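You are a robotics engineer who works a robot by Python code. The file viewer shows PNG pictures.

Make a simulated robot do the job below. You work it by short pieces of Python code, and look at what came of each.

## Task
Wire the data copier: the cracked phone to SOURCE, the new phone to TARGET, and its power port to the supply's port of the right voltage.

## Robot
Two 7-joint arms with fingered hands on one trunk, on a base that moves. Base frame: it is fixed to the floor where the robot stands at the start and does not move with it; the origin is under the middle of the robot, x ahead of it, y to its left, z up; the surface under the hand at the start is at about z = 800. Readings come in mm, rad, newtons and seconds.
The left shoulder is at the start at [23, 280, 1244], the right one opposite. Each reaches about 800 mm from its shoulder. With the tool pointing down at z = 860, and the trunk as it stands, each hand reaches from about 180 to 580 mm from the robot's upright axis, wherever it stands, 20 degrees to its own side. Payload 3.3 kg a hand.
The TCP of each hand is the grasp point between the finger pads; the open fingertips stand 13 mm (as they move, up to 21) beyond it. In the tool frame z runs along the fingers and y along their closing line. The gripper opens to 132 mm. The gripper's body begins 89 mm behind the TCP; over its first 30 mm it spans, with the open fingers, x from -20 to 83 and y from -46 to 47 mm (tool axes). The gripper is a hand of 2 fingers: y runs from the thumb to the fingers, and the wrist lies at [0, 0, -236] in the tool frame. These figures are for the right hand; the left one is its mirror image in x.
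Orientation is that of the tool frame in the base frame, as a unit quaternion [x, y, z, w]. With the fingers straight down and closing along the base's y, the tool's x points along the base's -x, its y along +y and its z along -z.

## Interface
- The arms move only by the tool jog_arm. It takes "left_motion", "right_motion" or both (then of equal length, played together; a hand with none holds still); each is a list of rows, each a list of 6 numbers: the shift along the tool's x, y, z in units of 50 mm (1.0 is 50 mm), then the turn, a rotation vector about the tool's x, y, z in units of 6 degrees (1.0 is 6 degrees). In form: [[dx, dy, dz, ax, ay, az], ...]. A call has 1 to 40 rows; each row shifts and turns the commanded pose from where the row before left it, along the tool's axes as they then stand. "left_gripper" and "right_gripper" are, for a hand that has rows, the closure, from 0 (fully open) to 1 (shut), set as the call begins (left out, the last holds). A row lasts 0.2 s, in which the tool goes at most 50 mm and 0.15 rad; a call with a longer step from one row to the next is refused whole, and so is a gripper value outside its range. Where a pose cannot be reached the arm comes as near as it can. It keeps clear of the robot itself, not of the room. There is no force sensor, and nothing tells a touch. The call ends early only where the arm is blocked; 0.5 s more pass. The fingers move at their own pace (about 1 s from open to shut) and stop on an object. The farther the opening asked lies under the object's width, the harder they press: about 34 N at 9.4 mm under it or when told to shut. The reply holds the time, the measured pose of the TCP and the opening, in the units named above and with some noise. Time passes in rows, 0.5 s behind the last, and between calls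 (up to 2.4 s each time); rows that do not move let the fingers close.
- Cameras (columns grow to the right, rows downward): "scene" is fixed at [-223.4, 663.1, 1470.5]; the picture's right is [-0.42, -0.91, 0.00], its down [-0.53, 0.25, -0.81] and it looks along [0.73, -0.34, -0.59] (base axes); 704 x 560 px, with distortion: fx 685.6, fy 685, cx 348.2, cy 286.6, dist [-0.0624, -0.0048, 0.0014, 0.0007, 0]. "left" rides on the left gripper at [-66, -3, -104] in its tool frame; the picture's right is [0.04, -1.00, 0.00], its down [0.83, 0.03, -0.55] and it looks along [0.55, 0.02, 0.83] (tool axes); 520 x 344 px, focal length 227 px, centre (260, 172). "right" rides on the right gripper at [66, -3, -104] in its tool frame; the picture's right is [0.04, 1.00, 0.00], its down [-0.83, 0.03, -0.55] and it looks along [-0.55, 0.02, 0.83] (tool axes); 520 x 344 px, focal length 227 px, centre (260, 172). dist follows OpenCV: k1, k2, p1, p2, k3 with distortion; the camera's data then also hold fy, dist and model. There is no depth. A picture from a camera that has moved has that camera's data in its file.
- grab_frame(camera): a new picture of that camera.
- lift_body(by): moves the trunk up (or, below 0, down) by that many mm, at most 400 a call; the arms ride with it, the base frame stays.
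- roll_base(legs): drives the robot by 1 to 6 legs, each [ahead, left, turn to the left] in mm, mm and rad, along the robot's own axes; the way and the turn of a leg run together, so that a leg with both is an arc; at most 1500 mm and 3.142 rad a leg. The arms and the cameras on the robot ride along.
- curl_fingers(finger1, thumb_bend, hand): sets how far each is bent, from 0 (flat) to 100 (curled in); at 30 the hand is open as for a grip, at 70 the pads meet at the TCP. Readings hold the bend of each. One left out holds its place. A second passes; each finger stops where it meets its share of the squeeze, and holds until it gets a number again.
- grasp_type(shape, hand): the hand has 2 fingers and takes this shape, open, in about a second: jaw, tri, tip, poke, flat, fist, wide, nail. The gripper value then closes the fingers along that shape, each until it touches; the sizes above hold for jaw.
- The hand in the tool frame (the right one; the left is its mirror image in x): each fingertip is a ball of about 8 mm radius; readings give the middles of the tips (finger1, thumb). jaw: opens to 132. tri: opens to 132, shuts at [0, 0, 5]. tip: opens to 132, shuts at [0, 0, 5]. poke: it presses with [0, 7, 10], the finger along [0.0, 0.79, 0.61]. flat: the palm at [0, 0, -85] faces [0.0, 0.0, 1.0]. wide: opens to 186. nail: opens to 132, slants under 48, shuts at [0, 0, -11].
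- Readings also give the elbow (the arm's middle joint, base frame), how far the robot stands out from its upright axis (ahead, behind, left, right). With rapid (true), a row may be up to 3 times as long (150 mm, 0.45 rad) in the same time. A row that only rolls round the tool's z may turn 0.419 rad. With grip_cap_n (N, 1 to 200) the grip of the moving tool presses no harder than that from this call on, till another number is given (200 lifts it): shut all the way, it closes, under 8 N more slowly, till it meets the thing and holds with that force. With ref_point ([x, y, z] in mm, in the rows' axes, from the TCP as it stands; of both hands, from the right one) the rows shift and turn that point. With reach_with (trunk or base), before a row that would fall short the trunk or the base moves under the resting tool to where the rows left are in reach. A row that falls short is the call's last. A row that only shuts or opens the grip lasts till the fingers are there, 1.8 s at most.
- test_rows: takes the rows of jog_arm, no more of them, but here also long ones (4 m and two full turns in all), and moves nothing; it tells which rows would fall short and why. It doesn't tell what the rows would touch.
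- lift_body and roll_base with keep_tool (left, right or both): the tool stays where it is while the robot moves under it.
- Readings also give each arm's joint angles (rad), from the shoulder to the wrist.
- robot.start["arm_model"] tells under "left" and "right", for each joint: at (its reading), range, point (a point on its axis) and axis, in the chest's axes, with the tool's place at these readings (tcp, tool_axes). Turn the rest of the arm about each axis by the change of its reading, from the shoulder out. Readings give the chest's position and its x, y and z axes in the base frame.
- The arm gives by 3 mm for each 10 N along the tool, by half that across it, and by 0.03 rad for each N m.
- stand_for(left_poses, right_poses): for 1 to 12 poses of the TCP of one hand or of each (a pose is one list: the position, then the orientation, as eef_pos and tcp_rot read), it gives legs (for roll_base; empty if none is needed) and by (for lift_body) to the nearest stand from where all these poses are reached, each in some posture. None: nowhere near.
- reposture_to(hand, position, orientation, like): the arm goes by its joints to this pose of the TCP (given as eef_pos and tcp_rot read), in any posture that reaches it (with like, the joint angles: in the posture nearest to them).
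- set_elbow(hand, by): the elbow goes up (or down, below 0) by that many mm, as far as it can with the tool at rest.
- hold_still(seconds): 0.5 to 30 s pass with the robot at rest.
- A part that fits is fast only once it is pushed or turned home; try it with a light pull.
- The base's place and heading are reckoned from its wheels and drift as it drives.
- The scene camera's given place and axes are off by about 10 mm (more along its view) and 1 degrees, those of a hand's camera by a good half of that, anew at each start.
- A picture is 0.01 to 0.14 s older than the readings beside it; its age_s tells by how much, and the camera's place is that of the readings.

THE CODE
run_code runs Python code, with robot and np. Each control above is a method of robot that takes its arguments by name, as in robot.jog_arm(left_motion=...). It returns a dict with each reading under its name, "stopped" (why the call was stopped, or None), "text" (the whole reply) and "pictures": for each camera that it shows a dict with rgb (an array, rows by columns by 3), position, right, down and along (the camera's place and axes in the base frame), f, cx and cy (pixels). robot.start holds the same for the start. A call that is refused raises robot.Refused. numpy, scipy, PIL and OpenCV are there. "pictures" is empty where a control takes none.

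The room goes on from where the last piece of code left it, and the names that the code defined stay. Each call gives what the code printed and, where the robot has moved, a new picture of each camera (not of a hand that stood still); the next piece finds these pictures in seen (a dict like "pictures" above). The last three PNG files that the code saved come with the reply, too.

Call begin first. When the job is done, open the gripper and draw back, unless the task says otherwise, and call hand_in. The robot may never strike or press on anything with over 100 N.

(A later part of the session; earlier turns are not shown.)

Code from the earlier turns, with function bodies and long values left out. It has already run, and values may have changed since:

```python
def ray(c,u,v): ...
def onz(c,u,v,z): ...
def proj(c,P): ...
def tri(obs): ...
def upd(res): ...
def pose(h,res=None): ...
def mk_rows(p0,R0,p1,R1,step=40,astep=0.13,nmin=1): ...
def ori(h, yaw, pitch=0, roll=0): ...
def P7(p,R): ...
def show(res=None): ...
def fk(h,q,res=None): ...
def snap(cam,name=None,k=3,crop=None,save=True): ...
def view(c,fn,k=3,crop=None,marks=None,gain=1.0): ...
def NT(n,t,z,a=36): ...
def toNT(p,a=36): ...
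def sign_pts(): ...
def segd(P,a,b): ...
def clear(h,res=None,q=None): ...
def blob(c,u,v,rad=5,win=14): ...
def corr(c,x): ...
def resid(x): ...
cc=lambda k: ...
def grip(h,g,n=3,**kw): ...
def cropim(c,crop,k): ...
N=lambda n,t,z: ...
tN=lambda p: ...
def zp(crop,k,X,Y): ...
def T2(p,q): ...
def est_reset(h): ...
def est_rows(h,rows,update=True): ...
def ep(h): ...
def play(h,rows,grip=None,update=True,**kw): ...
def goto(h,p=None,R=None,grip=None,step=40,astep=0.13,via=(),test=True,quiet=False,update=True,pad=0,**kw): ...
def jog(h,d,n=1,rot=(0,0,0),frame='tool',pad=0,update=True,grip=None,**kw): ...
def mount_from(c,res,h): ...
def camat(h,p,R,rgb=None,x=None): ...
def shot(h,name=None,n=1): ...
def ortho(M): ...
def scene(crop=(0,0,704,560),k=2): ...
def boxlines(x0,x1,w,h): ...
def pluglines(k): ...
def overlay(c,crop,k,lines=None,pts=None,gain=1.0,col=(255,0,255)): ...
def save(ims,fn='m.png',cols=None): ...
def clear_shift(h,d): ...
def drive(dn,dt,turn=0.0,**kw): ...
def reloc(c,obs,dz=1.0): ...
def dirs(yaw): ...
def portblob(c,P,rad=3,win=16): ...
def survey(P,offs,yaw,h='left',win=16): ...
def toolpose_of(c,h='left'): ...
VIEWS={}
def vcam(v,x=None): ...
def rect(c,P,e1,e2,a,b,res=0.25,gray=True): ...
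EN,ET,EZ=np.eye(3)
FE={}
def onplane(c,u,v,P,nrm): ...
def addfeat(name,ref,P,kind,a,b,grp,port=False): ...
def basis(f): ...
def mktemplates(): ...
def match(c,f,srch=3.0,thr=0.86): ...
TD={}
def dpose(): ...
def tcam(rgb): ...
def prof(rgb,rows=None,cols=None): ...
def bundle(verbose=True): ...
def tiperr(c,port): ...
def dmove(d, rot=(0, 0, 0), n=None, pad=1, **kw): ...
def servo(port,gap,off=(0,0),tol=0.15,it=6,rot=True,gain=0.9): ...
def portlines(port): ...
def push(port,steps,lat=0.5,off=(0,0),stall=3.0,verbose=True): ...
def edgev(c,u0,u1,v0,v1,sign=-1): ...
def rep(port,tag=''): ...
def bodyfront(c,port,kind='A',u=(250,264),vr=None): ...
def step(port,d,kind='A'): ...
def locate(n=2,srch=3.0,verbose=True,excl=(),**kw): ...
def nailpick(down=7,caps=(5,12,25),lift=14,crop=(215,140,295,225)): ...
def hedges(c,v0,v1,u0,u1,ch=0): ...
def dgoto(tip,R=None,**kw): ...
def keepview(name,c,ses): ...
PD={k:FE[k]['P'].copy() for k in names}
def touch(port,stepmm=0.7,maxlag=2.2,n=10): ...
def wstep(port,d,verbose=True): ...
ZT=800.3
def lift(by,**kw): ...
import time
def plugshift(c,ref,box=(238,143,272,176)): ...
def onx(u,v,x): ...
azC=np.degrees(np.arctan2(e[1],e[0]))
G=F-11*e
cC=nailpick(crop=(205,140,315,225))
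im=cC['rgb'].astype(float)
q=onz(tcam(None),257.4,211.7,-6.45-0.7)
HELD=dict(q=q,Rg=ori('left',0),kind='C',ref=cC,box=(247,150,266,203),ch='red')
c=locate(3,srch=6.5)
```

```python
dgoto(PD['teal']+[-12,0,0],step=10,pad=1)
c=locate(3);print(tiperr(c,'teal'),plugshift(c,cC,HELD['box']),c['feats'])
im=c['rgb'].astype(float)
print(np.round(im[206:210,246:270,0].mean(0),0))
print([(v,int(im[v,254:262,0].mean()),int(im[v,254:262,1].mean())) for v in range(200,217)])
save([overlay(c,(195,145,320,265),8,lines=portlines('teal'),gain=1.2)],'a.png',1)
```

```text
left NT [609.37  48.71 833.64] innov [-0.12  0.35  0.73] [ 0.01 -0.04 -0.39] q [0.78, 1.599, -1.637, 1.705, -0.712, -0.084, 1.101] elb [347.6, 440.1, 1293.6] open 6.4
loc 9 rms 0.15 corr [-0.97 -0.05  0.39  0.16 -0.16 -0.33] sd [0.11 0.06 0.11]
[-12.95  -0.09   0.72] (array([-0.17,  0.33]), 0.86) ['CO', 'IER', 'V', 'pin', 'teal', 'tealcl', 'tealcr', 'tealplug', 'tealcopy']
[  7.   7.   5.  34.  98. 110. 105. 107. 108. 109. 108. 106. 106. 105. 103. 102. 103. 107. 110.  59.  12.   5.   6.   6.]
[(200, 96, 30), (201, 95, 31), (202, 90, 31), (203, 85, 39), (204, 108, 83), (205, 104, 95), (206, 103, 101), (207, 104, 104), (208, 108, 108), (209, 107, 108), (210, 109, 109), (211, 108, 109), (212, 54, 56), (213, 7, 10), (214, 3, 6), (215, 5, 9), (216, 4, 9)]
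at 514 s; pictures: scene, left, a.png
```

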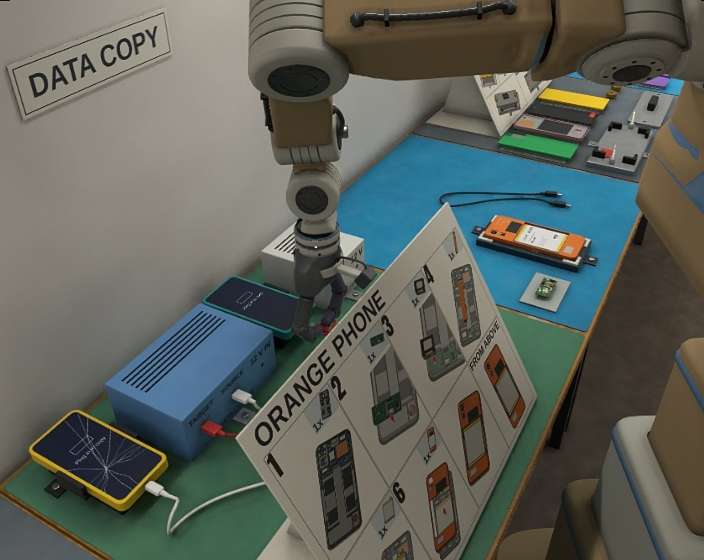

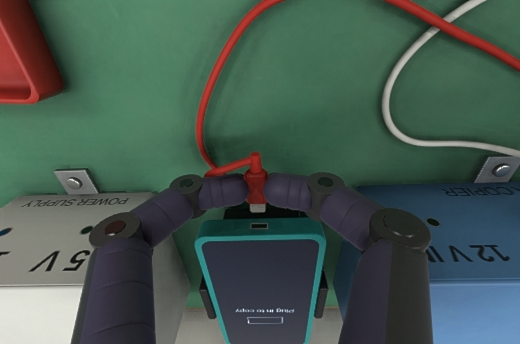

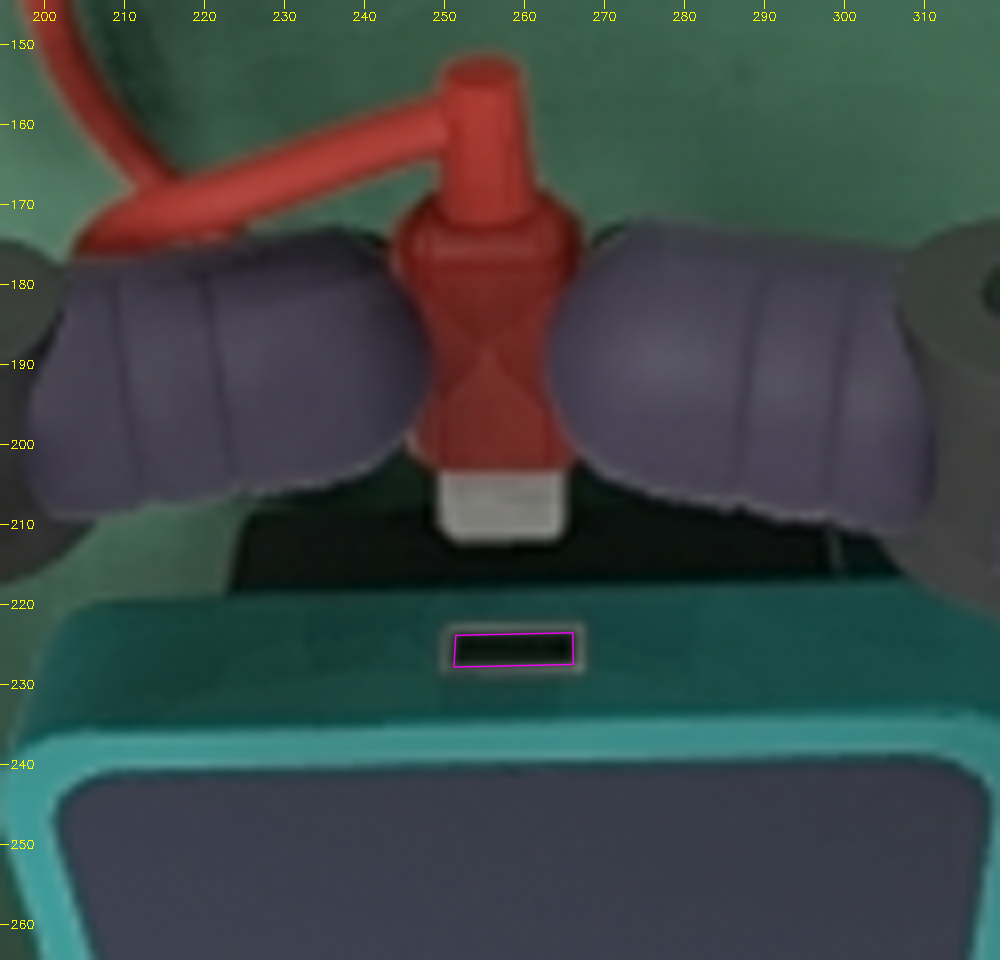

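```python
q=onz(tcam(None),257.15,212.0,-6.45-0.7);q[2]=-6.45;HELD['q']=q;HELD['ref']=c;print(q)
dgoto(PD['teal']+[-5,0,0],step=5,pad=1)
c=servo('teal',2.8,it=4,gain=0.7)
print(tiperr(c,'teal'))
T=push('teal',[0.6,0.6,0.6,0.7,0.7,0.8,1,1,1,1],lat=0.5,stall=2.8)
save([overlay(c_,(225,145,290,240),6,gain=1.3) for c_ in (T[max(0,len(T)-7)],T[-4],T[-1])],'a.png',3)
```

```text
[19.79 -0.71 -6.45]
left NT [616.97  49.   832.86] innov [-0.43 -0.02 -0.36] [0.19 0.04 0.01] q [0.78, 1.592, -1.634, 1.669, -0.712, -0.061, 1.096] elb [347.8, 439.0, 1290.1] open 6.4
  tip [-2.27 -0.5   0.37] rot [ 0.09  0.16 -0.22] n 8
  tip [-2.01 -0.5  -0.11] rot [ 0.11  0.21 -0.2 ] n 8
  tip [-2.51  0.1   0.13] rot [ 0.09  0.26 -0.22] n 8
[-2.51  0.1   0.13]
cmd 0.6 tip [-2.66  0.41  0.17] lag 0.8 rot [-0.1  -0.27  0.24] n 8 open 6.4
cmd 1.2 tip [-1.55 -0.09 -0.55] lag 0.2 rot [-0.09 -0.29  0.23] n 8 open 6.4
cmd 1.8 tip [-1.72  0.08 -0.22] lag 1.0 rot [-0.1  -0.26  0.23] n 8 open 6.4
cmd 2.5 tip [-0.5  -0.16 -0.04] lag 0.5 rot [-0.15 -0.27  0.19] n 7 open 6.1
cmd 3.2 tip [-0.35 -0.17  0.11] lag 1.0 rot [-0.12 -0.21  0.21] n 8 open 6.2
cmd 4.0 tip [0.37 0.11 0.18] lag 1.1 rot [-0.05 -0.24  0.24] n 8 open 6.2
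cmd 5.0 tip [ 1.16 -0.04 -0.08] lag 1.3 rot [-0.12 -0.24  0.24] n 7 open 6.2
cmd 6.0 tip [ 1.76 -0.04  0.11] lag 1.7 rot [-0.13 -0.28  0.21] n 7 open 6.1
cmd 7.0 tip [ 1.96 -0.    0.3 ] lag 2.5 rot [-0.09 -0.19  0.21] n 8 open 6.1
cmd 8.0 tip [ 2.81 -0.06  0.67] lag 2.7 rot [-0.11 -0.2   0.18] n 7 open 6.1
at 522 s; pictures: scene, left, a.png
```

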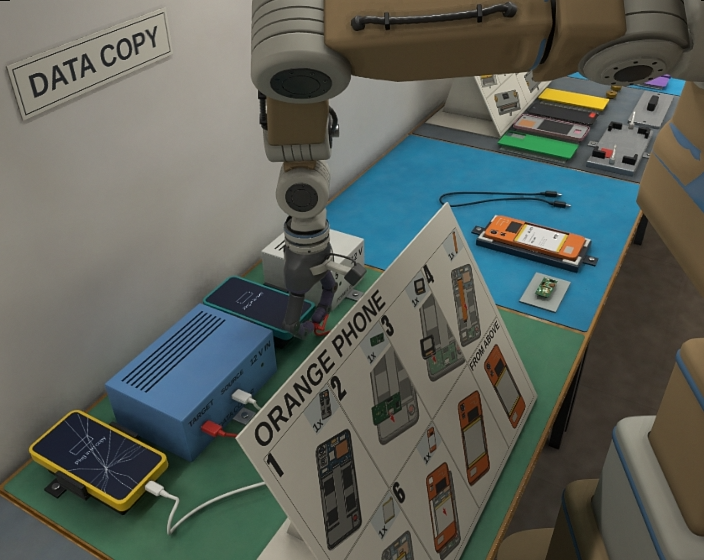

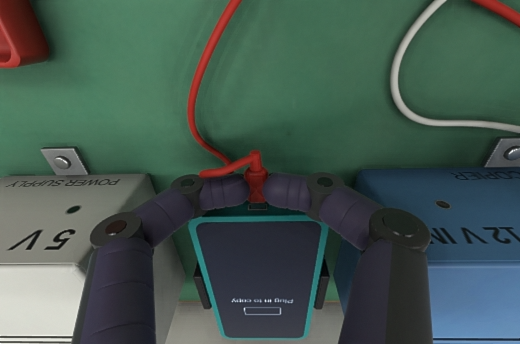

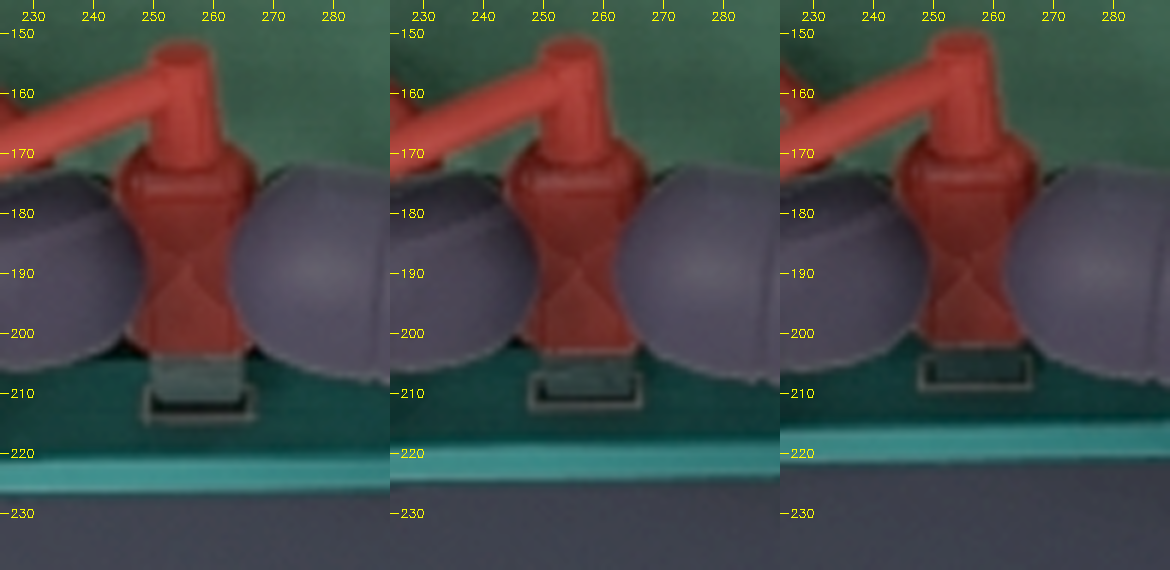

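```python
HELD['cmd']=5.5;cs=[];c=T[-1]
for i in range(9):
    ez=tiperr(c,'teal')[2]
    c=wstep('teal',[0.9 if ez<0.7 else 0.4,(0.3,-0.3)[i%2],float(np.clip(-0.6*ez-0.1,-0.8,0.5))])
    if c['lag']>7 or c['depth']>6.0:break
save([overlay(c_,(225,145,290,240),6,gain=1.3) for c_ in (cs[0],cs[len(cs)//2],cs[-1])],'a.png',3)
```

```text
[0.9, 0.3, -0.4992971604207923] tip [3.15 0.04 0.46] slip px [ 0.   -1.83] 0.97 depth 2.00 lag 3.3 open 6.1 8
[0.9, -0.3, -0.3782510958598323] tip [3.47 0.01 0.39] slip px [ 0.17 -1.83] 0.97 depth 2.33 lag 3.8 open 6.1 8
[0.9, 0.3, -0.3312542140264213] tip [ 3.88 -0.02  0.4 ] slip px [ 0.17 -2.  ] 0.96 depth 2.63 lag 4.3 open 6.1 8
[0.9, -0.3, -0.3372568513235592] tip [ 4.22  0.01 -0.2 ] slip px [ 0.  -2.5] 0.96 depth 2.65 lag 4.9 open 6.2 7
[0.9, 0.3, 0.021557357436313387] tip [ 4.91 -0.15 -0.05] slip px [ 0.  -2.5] 0.95 depth 3.35 lag 5.1 open 6.1 8
[0.9, -0.3, -0.07102898179578006] tip [ 4.93 -0.15 -0.08] slip px [ 0.  -2.5] 0.95 depth 3.36 lag 6.0 open 6.1 8
[0.9, 0.3, -0.054931425829408916] tip [ 7.82  0.03 -0.2 ] slip px [ 0.17 -2.67] 0.93 depth 6.15 lag 4.0 open 6.1 6
at 526 s; pictures: scene, left, a.png
```

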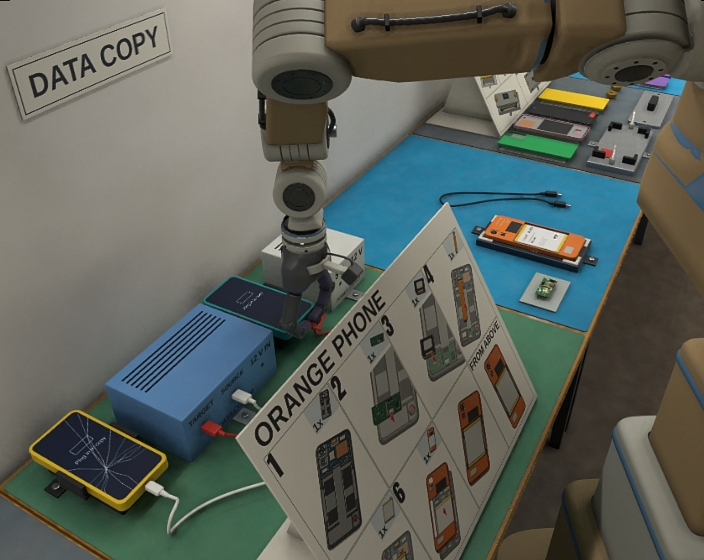

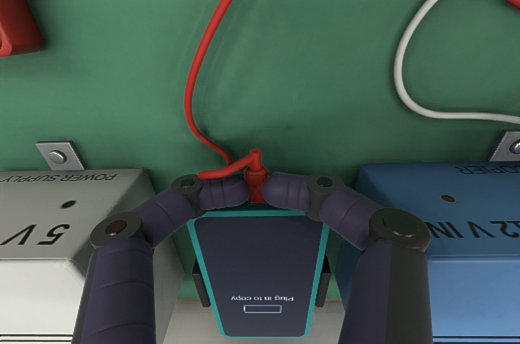

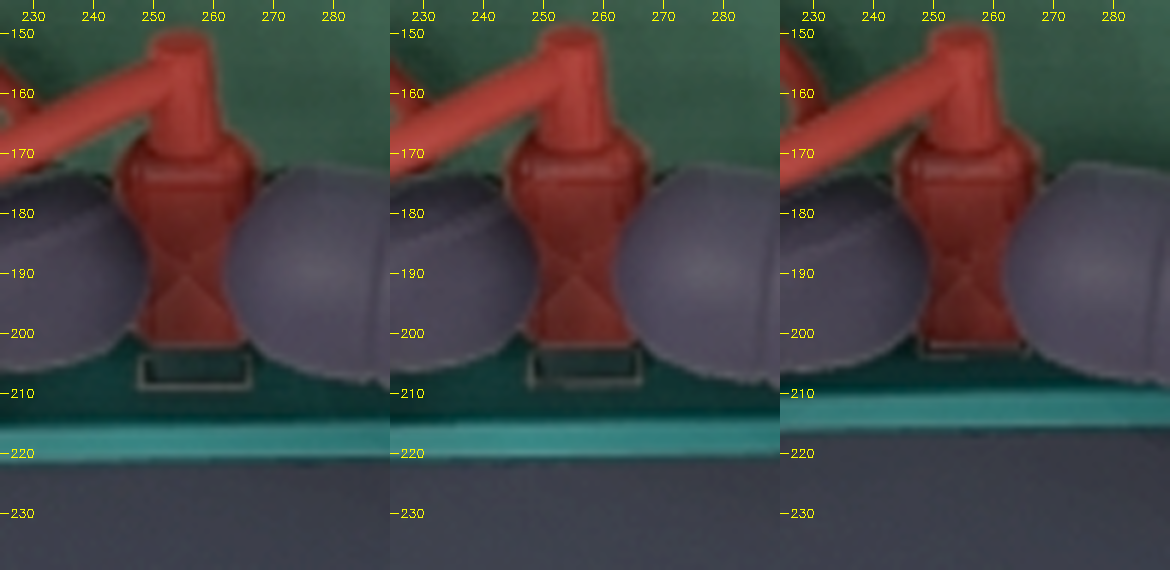

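```python
for d in ([1,0,0],[1,0,0],[1,0,0],[0.6,0,0]):
    c=wstep('teal',d)
    if c['lag']>6.8:break
i0=len(cs)-1
for d in ([-2.5,0,0.2],[-2.5,0,0.3],[-2,0,0.3],[-1.3,0,0.2],[-1.0,0,0]):
    c=wstep('teal',d)
    if c['lag']<-0.9:break
save([overlay(c_,(225,145,290,240),6,gain=1.3) for c_ in (cs[i0],cs[-3],cs[-1])],'a.png',3)
```

```text
[1, 0, 0] tip [ 8.04  0.17 -0.42] slip px [ 0.   -2.67] 0.93 depth 6.38 lag 4.8 open 6.1 6
[1, 0, 0] tip [ 8.05 -0.12 -0.15] slip px [ 0.   -2.67] 0.93 depth 6.38 lag 5.8 open 6.1 7
[1, 0, 0] tip [ 8.34 -0.06 -0.27] slip px [ 0. -3.] 0.93 depth 6.47 lag 6.5 open 6.1 7
[0.6, 0, 0] tip [ 8.45  0.11 -0.29] slip px [ 0. -3.] 0.93 depth 6.57 lag 7.0 open 6.1 6
[-2.5, 0, 0.2] tip [ 8.33 -0.11 -0.23] slip px [ 0.   -2.83] 0.93 depth 6.56 lag 4.6 open 6.1 7
[-2.5, 0, 0.3] tip [ 8.26 -0.09  0.02] slip px [ 0.   -2.67] 0.93 depth 6.59 lag 2.1 open 6.1 7
[-2, 0, 0.3] tip [ 8.12 -0.17  0.24] slip px [ 0.   -2.33] 0.94 depth 6.66 lag 0.3 open 6.1 7
[-1.3, 0, 0.2] tip [7.86 0.04 0.29] slip px [ 0.   -1.83] 0.95 depth 6.72 lag -0.8 open 6.1 6
[-1.0, 0, 0] tip [7.75 0.14 0.27] slip px [ 0.   -1.67] 0.95 depth 6.71 lag -1.6 open 6.1 6
at 530 s; pictures: scene, a.png
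```

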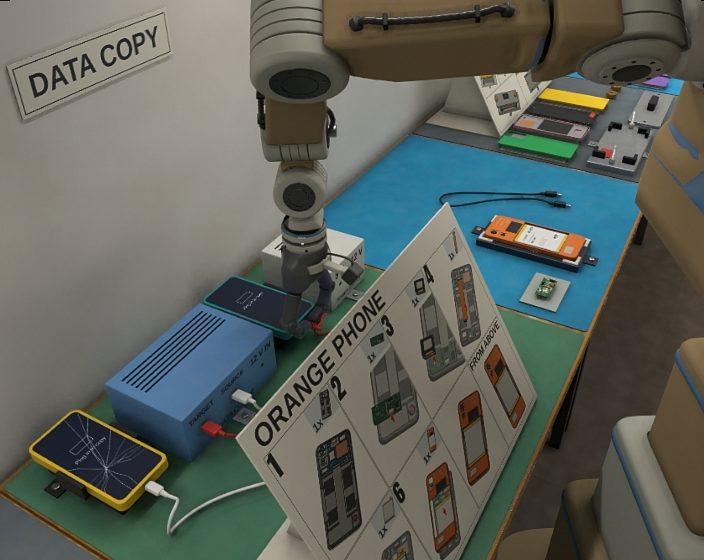

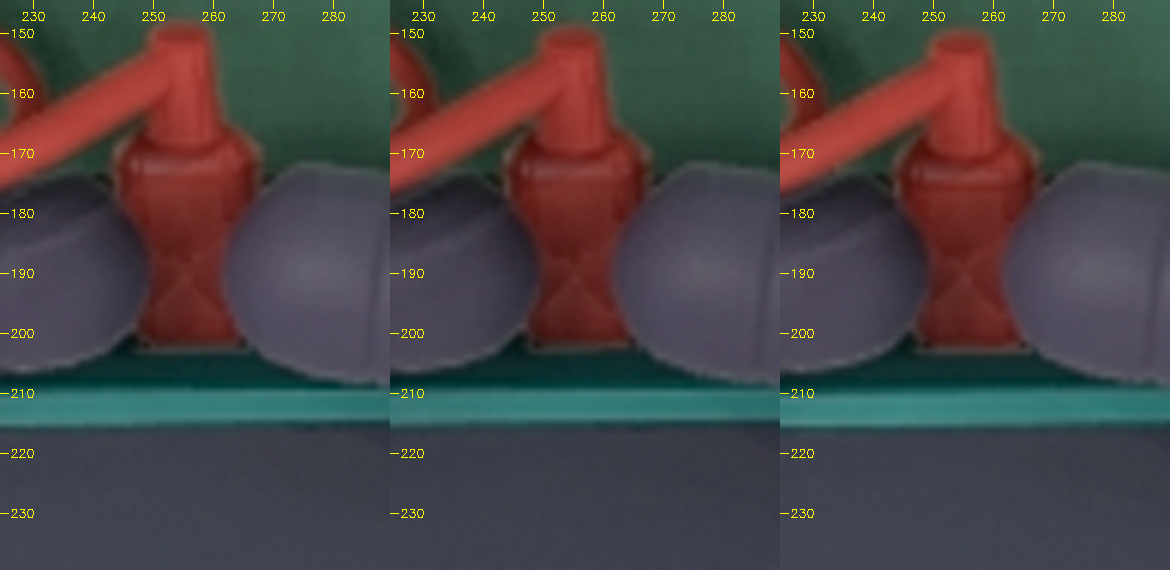

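```python
c=wstep('teal',[1.6,0,-0.2]);c=wstep('teal',[0.6,0,0])
grip('left',0.83,4)
jog('left',[-2,0,-10],2,update=False,pad=0)
jog('left',[-4,0,-20],2,update=False,pad=1);est_reset('left')
c1=shot('left')
jog('left',[-20,0,0],3,pad=1)
c=locate(3,excl=('teal',))
print('bodyfront',bodyfront(c,'teal','C'))
save([overlay(c1,(180,110,330,240),3.5,gain=1.3),overlay(c,(180,130,330,260),3.5,gain=1.3)],'a.png',2)
```

```text
[1.6, 0, -0.2] tip [7.76 0.21 0.24] slip px [ 0.   -1.67] 0.95 depth 6.72 lag -0.1 open 6.1 6
[0.6, 0, 0] tip [7.76 0.22 0.24] slip px [ 0.   -1.67] 0.95 depth 6.72 lag 0.5 open 6.1 6
grip 0.83 open 22.9 [[0.4, 18.2, -11.1], [-0.4, -19.9, -11.5]] [69.0, 53.0]
loc 8 rms 0.11 corr [-0.14 -0.58 -1.13  0.1   0.04  0.12] sd [0.07 0.09 0.1 ]
bodyfront -0.6182628790477338
at 536 s; pictures: scene, left, a.png
```

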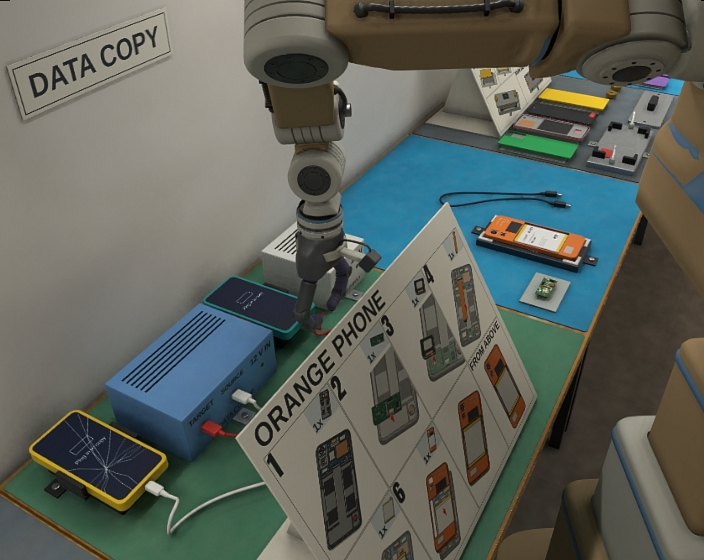

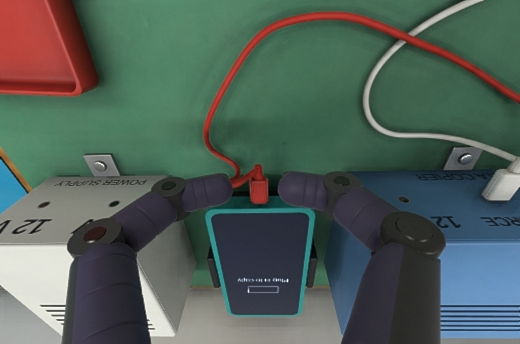

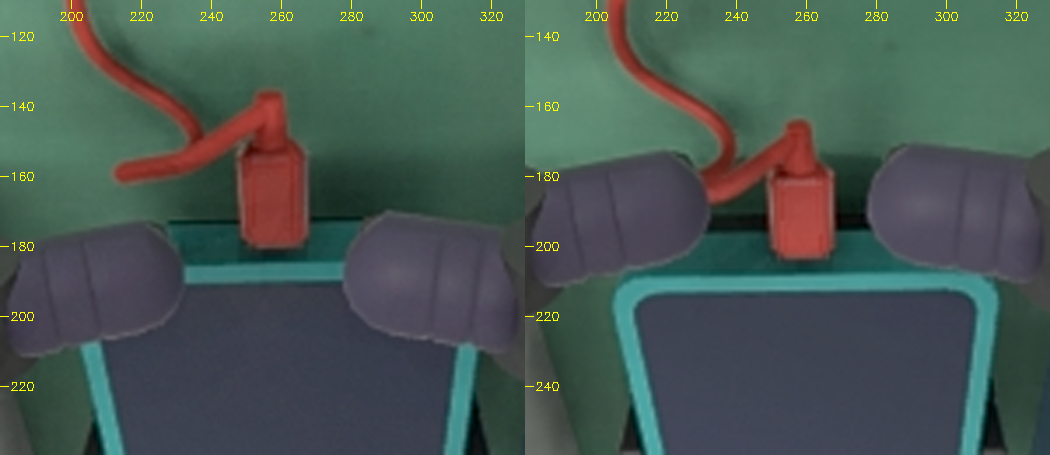

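```python
print(list(FE.keys()),len(VIEWS),{k:np.round(v,2) for k,v in PD.items()})
SES=dict(TD)
cT=c
goto('left',N(590,20,880),ori('left',35.3),step=20)
goto('left',N(590,-90,875),ori('left',35.3),step=25,pad=1)
sv=[shot('left',n=3)]
goto('left',N(600,-100,838),ori('left',35.3),step=15,pad=1)
sv.append(shot('left',n=3))
save([overlay(c_,(130,140,390,310),3.8) for c_ in sv],'a.png',1)
```

```text
['TA', 'RG', 'ET', 'SO', 'UR', 'CE', 'DA', 'TA2', 'CO', 'IER', '12', 'V', 'IN', 'src', 'tgt', 'pin', 'yel', 'teal', 'yelcl', 'yelcr', 'yelplug', 'yelcopy', 'tealcl', 'tealcr', 'tealplug', 'tealcopy', 'crack', 'v12', 'v5'] 30 {'v12': array([ 647.45, -116.93,  840.89]), 'v5': array([647.42, -62.66, 840.82]), 'teal': array([647.61,  45.16, 840.7 ]), 'pin': array([647.65, 148.12, 840.62]), 'src': array([647.7 , 210.1 , 840.56]), 'tgt': array([647.64, 271.82, 840.62]), 'yel': array([647.56, 374.71, 840.54])}
left NT [590.34  20.01 879.82] innov [ 0.74  0.54 -0.5 ] [0.   0.   0.23] q [0.84, 1.667, -1.499, 1.908, -0.915, -0.145, 1.223] elb [335.9, 446.8, 1312.6] open 22.9
left NT [588.83 -90.74 875.1 ] innov [-1.03 -2.48  0.2 ] [-0.11 -0.03  0.23] q [0.951, 1.337, -1.367, 1.778, -1.194, -0.218, 1.414] elb [403.6, 402.9, 1259.9] open 22.9
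left NT [ 599.88 -100.38  838.15] innov [ 0.33 -1.    0.4 ] [-0.18  0.18 -0.28] q [0.956, 1.25, -1.471, 1.613, -1.08, -0.204, 1.323] elb [416.8, 387.1, 1244.5] open 22.9
at 539 s; pictures: scene, left, a.png
```

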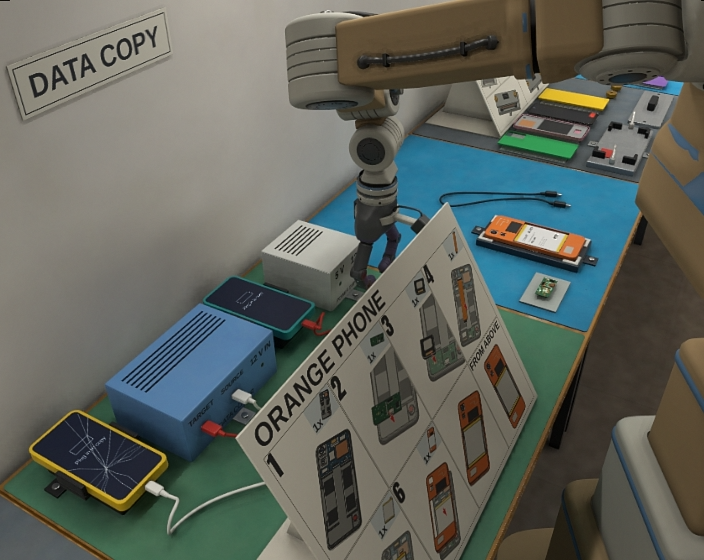

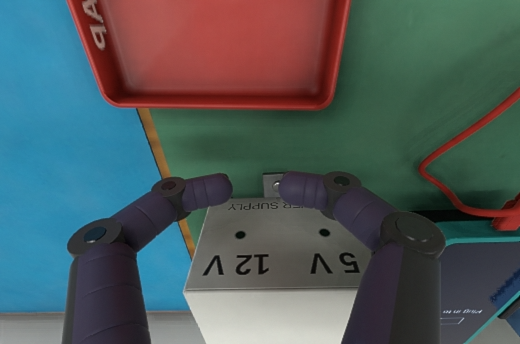

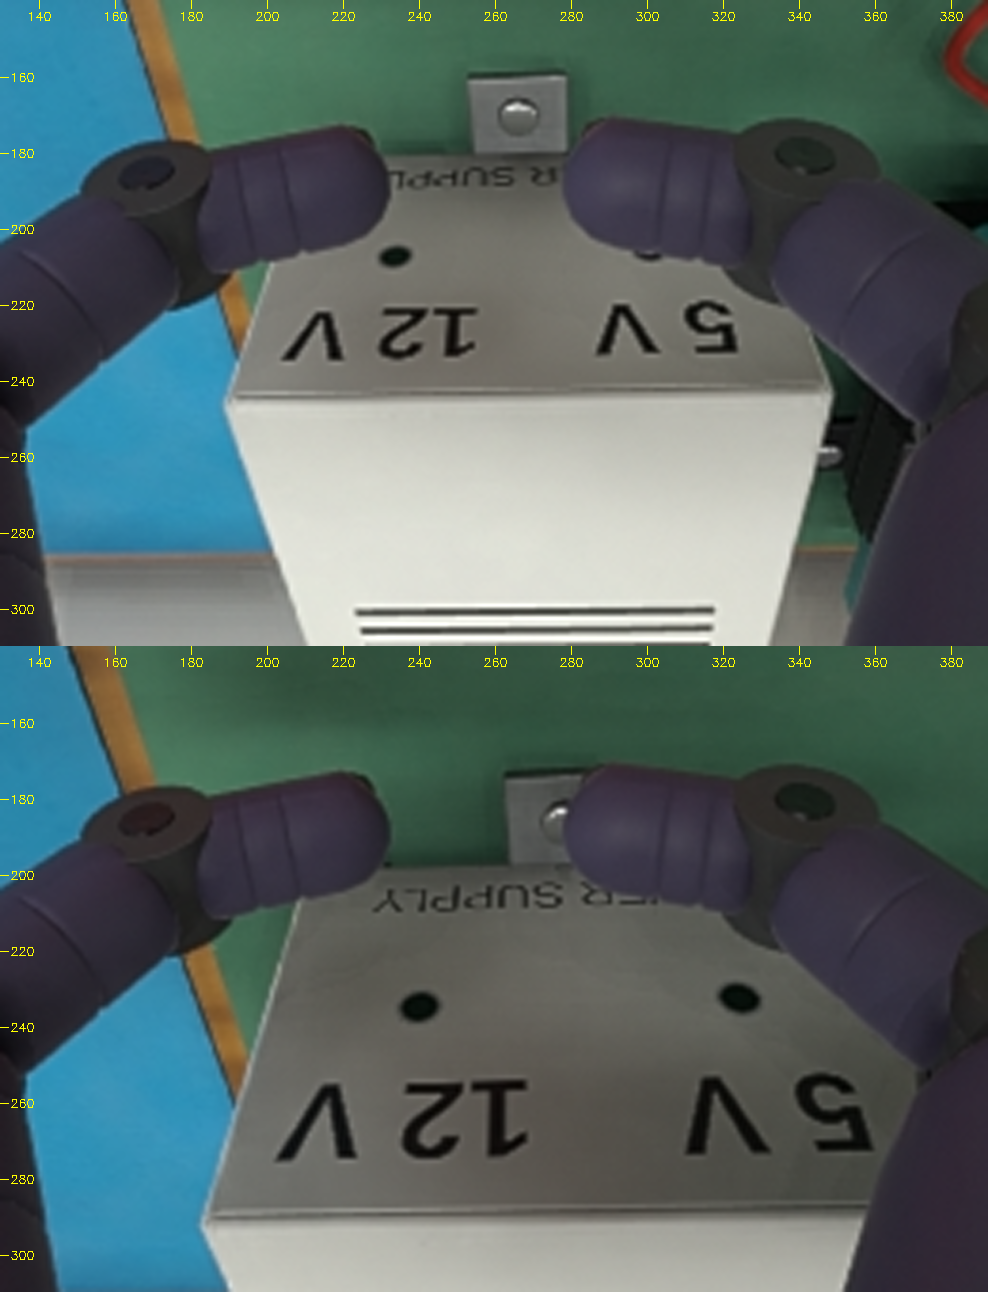

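```python
print({k:(FE[k]['a'],FE[k]['b'],FE[k]['grp']) for k in ('12','V','CO','v12','pin')})
c=locate(3,srch=6.5);print(c['feats']);keepview('s0',c,3)
for nm,u,v,a,b in (('s12',252,263.5,12,8),('sV',213,265,8,8),('sV5',321,263,8,8),('s5',347,262,6.5,8),('sPLY',241,206,10,4.5),('sSUP',266,205,9,4.5)):
    P=onplane(c,u,v,PD['v12'],EN);addfeat(nm,'s0',P,'v',a,b,'sup');print(nm,P.round(1))
mktemplates()
for i,(n_,t_,z_,yw) in enumerate([(620,-110,836,35.3),(618,-75,850,35.3),(590,-60,845,35.3),(585,-130,850,35.3),(612,-135,880,35.3),(600,-30,870,20),(600,-110,825,35.3)]):
    goto('left',N(n_,t_,z_),ori('left',yw),step=20,pad=2,quiet=True)
    c=locate(3);print(c['feats']);keepview('s%d'%(i+1),c,3)
t0=time.time();bundle();print(time.time()-t0)
for k in PD:PD[k]=FE[k]['P'].copy()
for k in FE:
    if k[0]=='s' or k in PD:print(k,FE[k]['P'].round(2))
```

```text
{'12': (8, 7, 'cop'), 'V': (6, 7, 'cop'), 'CO': (8, 5.5, 'cop'), 'v12': (5.5, 5.5, 'sup'), 'pin': (5.5, 5.5, 'cop')}
loc 3 rms 0.05 corr [-0.26  1.02 -0.6  -0.14  0.14 -0.28] sd [0.25 0.09 0.25]
['tealplug', 'v12', 'v5']
s12 [ 647.4 -107.9  862.3]
sV [ 647.4 -130.4  862.8]
sV5 [647.4 -69.1 862.7]
s5 [647.4 -54.6 862.4]
sPLY [ 647.4 -118.6  813.6]
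sSUP [647.4 -99.8 813.4]
loc 6 rms 0.13 corr [ 0.01 -0.32  0.4   0.    0.04 -0.17] sd [0.12 0.04 0.11]
['tealcr', 'tealcopy', 'v12', 's12', 'sV', 'sV5']
loc 3 rms 0.02 corr [ 0.73 -0.67 -0.12 -0.11  0.    0.11] sd [0.18 0.07 0.18]
['s12', 'sV5', 's5']
loc 7 rms 0.05 corr [-1.2   1.22  0.59  0.14 -0.1   0.21] sd [0.09 0.08 0.16]
['tealcl', 'v12', 'v5', 's12', 'sV', 'sV5', 's5']
loc 6 rms 0.11 corr [ 0.57 -0.17 -1.15  0.07  0.05  0.06] sd [0.27 0.09 0.19]
['tealcr', 'tealplug', 'tealcopy', 'v12', 's12', 'sV']
loc 5 rms 0.08 corr [ 0.07 -0.25  0.55  0.03  0.08  0.04] sd [0.25 0.11 0.26]
['tealcr', 'tealplug', 'tealcopy', 'sV', 'sPLY']
loc 6 rms 0.06 corr [-0.72  0.46  1.15 -0.03 -0.09 -0.09] sd [0.08 0.12 0.16]
['tealcl', 'v5', 's12', 'sV', 'sV5', 's5']
loc 10 rms 0.17 corr [ 0.56 -0.69 -0.33 -0.2  -0.1  -0.21] sd [0.12 0.05 0.08]
['tealcr', 'tealplug', 'tealcopy', 'v12', 'v5', 's12', 'sV', 'sV5', 'sPLY', 'sSUP']
obs 334 rms px 0.05106458296299659 xc [ 3.72 -5.24 -2.22 -0.03 -0.65 -0.67  0.32] sd [0.28 0.3  0.52 0.12 0.09 0.09 0.13]
ses [[ 1.09  0.83  1.95 -0.08 -0.21  0.16]
 [ 0.34  1.68  1.54 -0.14 -0.27  0.02]
 [-1.24 -1.55  1.09  0.1   0.05 -0.06]
 [ 0.76  0.82 -0.09  0.05  0.23 -0.13]] dv sd [0.42 0.48 0.51 0.06 0.08 0.09] tipres [ 0.01 -0.06  0.1  -0.15  2.1   0.67 -0.97  0.09 -0.72  0.59 -1.8   0.3  -0.55 -1.43  0.81 -0.96]
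v12 [  -0.37 -326.83    0.35]
v5 [  -0.27 -272.77    0.24]
teal [  -0.18 -164.92    0.15]
pin [ -0.05 -61.99   0.05]
src [-0. -0. -0.]
tgt [-0.05 61.73  0.05]
yel [ -0.11 164.7   -0.03]
13.051681280136108
src [647.7  210.1  840.56]
tgt [647.65 271.83 840.61]
pin [647.65 148.11 840.61]
yel [647.59 374.8  840.53]
teal [647.52  45.17 840.71]
v12 [ 647.32 -116.73  840.91]
v5 [647.42 -62.68 840.81]
s12 [ 647.64 -107.93  862.02]
sV [ 647.58 -130.34  862.55]
sV5 [647.74 -69.09 862.54]
s5 [647.67 -54.66 862.28]
sPLY [ 647.51 -118.42  813.34]
sSUP [647.16 -99.65 813.63]
at 548 s; pictures: scene, left
```

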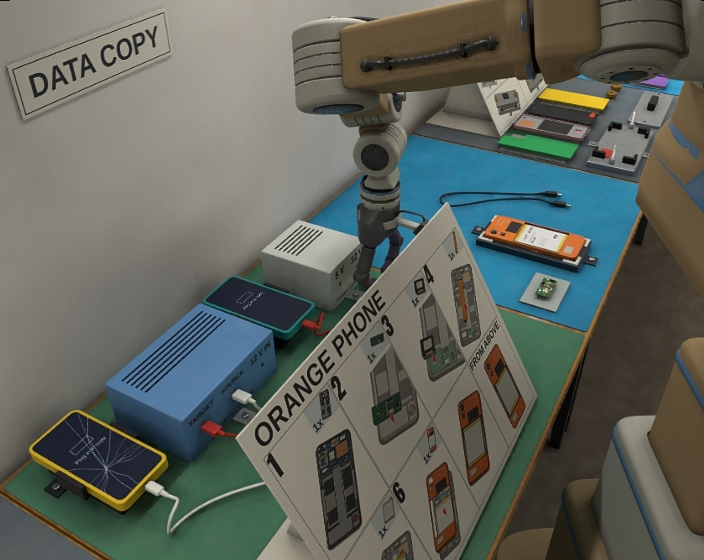

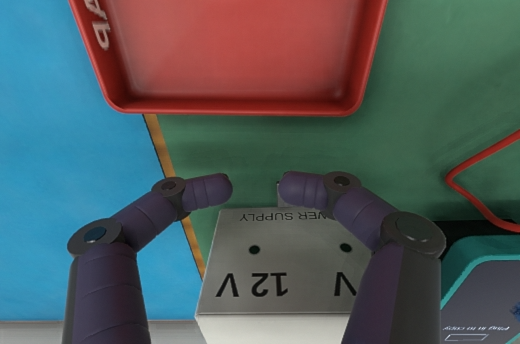

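```python
PD['v12']=np.array([647.6,-116.73,840.65])
goto('left',N(600,-110,920),ori('left',20),step=25)
drive(0,-250)
goto('left',N(480,-540,900),ori('left',-130),via=[(N(560,-450,920),ori('left',-50))],step=30,pad=1)
c=shot('left','b0',2);view(c,'a.png',2)
```

```text
left NT [ 599.51 -109.1   920.68] innov [-1.75  0.86  1.3 ] [-0.13  0.09  0.15] q [1.129, 1.33, -1.365, 1.796, -1.367, -0.152, 1.201] elb [410.3, 395.0, 1276.6] open 22.9
base [  33.63 -360.39] -23.605861159389917 left [ 600.33 -361.59  920.4 ] {'upper': 202, 'fore': 215, 'wrist': 341, 'hand': 329, 'cam': 317}
left NT [ 478.14 -540.89  901.66] innov [-1.09 -1.96  1.8 ] [-0.  -0.  -0.2] q [1.504, 0.651, -1.904, 1.658, -1.196, -0.094, -0.866] elb [655.1, 18.2, 1285.1] open 22.9
at 557 s; pictures: scene, right, left, a.png
```

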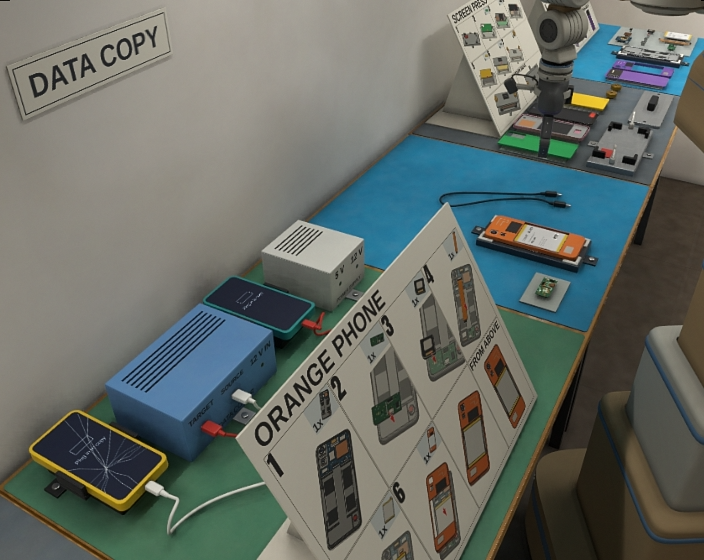

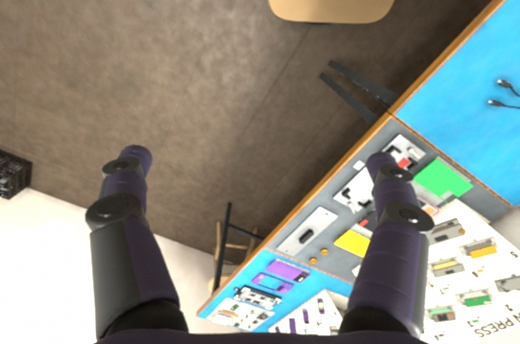

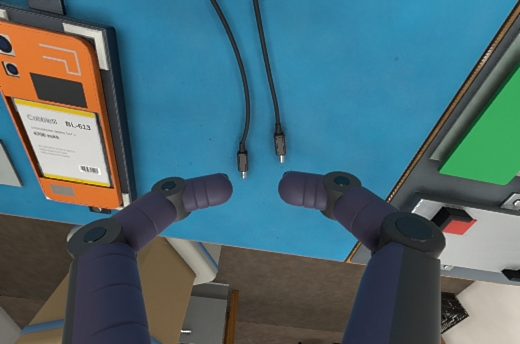

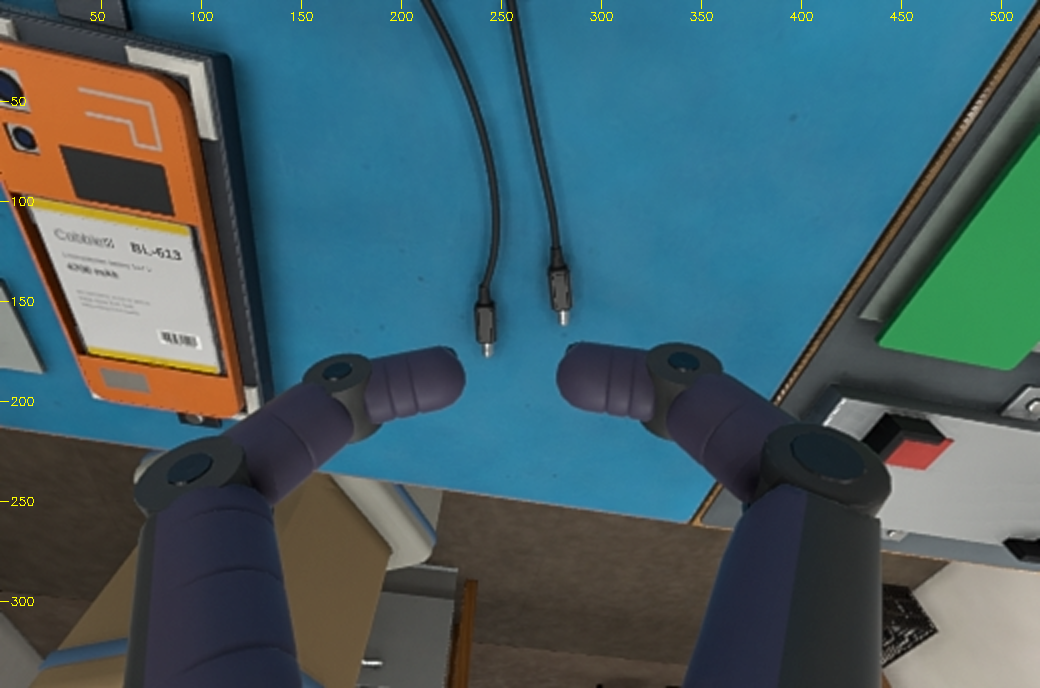

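```python
pl={}
for nm,(ut,vt),(ub,vb) in (('L',(243.5,177),(242,151)),('R',(282,161),(279,133))):
    a=onz(c,ut,vt,ZT+5);b=onz(c,ub,vb,ZT+5);pl[nm]=(a,b);print(nm,tN(a),tN(b),np.degrees(np.arctan2(*(a-b)[1::-1])))
M=(pl['L'][0]+pl['R'][0]+pl['L'][1]+pl['R'][1])/4
grip('left',0.6,4)
goto('left',np.r_[M[:2]+np.array([np.cos(np.radians(-130)),np.sin(np.radians(-130))])*8,830],ori('left',-130),step=20,pad=2)
c=shot('left','b1',4);save([overlay(c,(200,90,320,180),9,gain=1.4)],'a.png',1)
```

```text
L [ 408.5  -539.85  805.3 ] [ 439.17 -532.84  805.3 ] -131.8248139950603
R [ 436.89 -574.55  805.3 ] [ 465.9  -563.57  805.3 ] -123.97446018053648
grip 0.6 open 52.2 [[0.2, 33.8, -8.0], [-0.7, -35.5, -8.0]] [57.0, 40.0]
left NT [ 430.32 -554.11  830.4 ] innov [0.   1.33 0.7 ] [-0.1  -0.05 -0.1 ] q [1.325, 0.483, -1.93, 1.518, -1.077, -0.202, -0.836] elb [650.8, -28.5, 1236.8] open 52.2
at 560 s; pictures: scene, left, a.png
```

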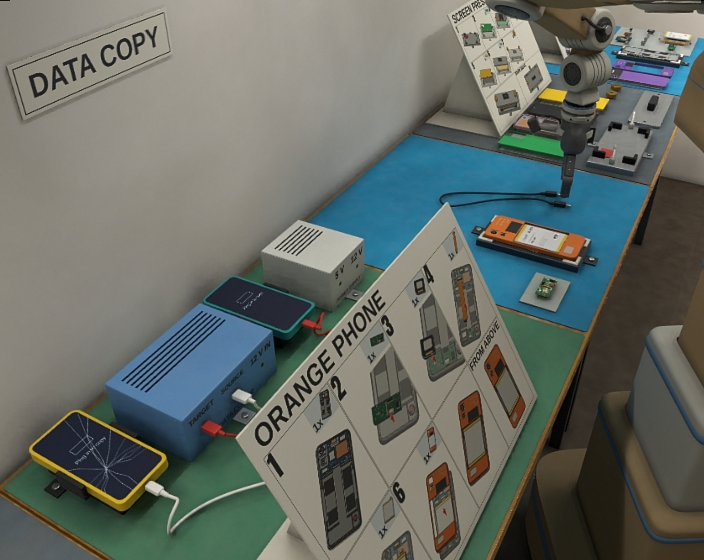

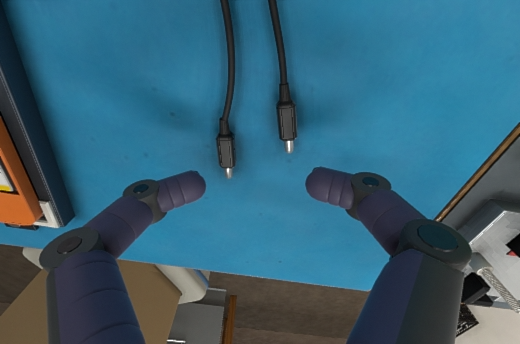

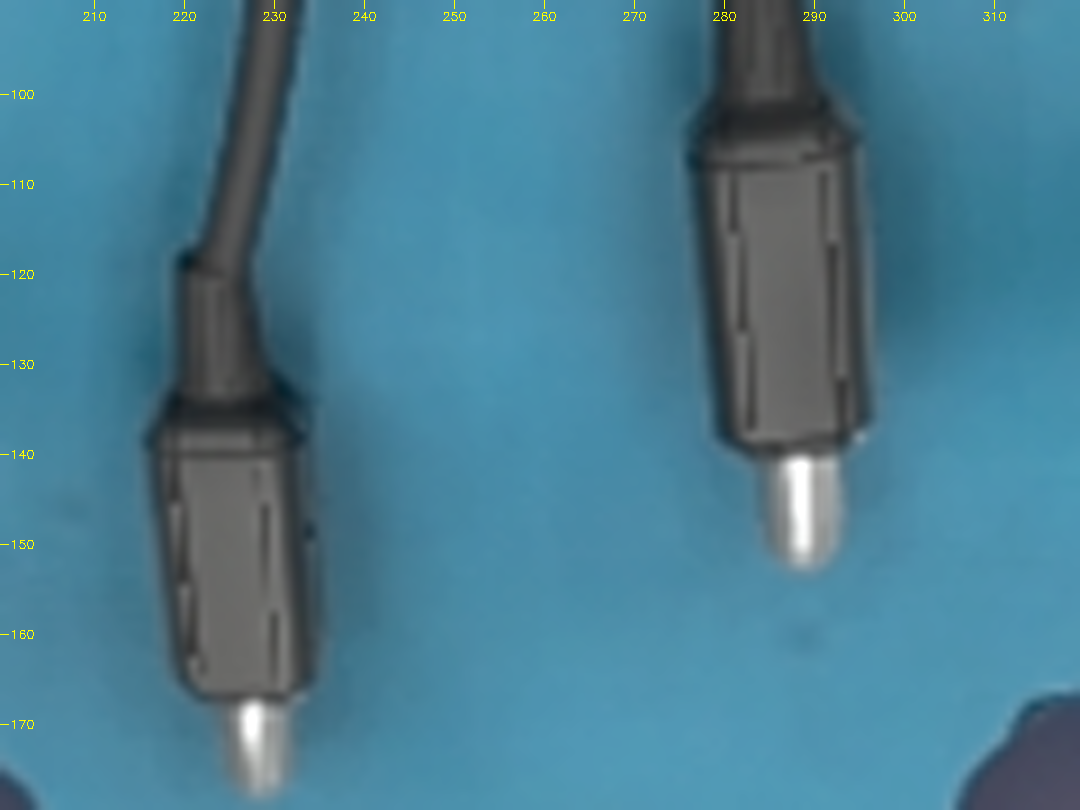

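```python
cb1=c
ML=(pl['L'][0]+pl['L'][1])/2
vs=[]
for yw in (-50,-205):
    d=np.array([np.cos(np.radians(yw)),np.sin(np.radians(yw))])
    r=goto('left',np.r_[ML[:2]-d*30,828],ori('left',yw),via=[(np.r_[ML[:2],850],ori('left',-130))],step=20,pad=2)
    if r: vs.append(shot('left',n=4))
T=[]
for c_ in vs:
    u=proj(c_,ML).astype(int);T.append(overlay(c_,(u[0]-50,u[1]-25,u[0]+50,u[1]+25),10,gain=1.4))
save(T,'a.png',1)
```

```text
left NT [ 421.66 -505.33  827.7 ] innov [-0.56  1.43 -0.4 ] [ 0.    0.   -0.05] q [1.192, 0.628, -1.759, 1.717, -1.196, -0.368, 0.586] elb [636.4, 19.5, 1212.4] open 52.2
left NT [ 441.13 -562.36  828.18] innov [2.17 1.59 0.2 ] [-0.06  0.25  0.18] q [1.436, 0.415, -2.149, 1.477, -0.925, -0.073, -2.091] elb [650.2, -48.0, 1254.8] open 52.2
at 568 s; pictures: scene, left, a.png
```

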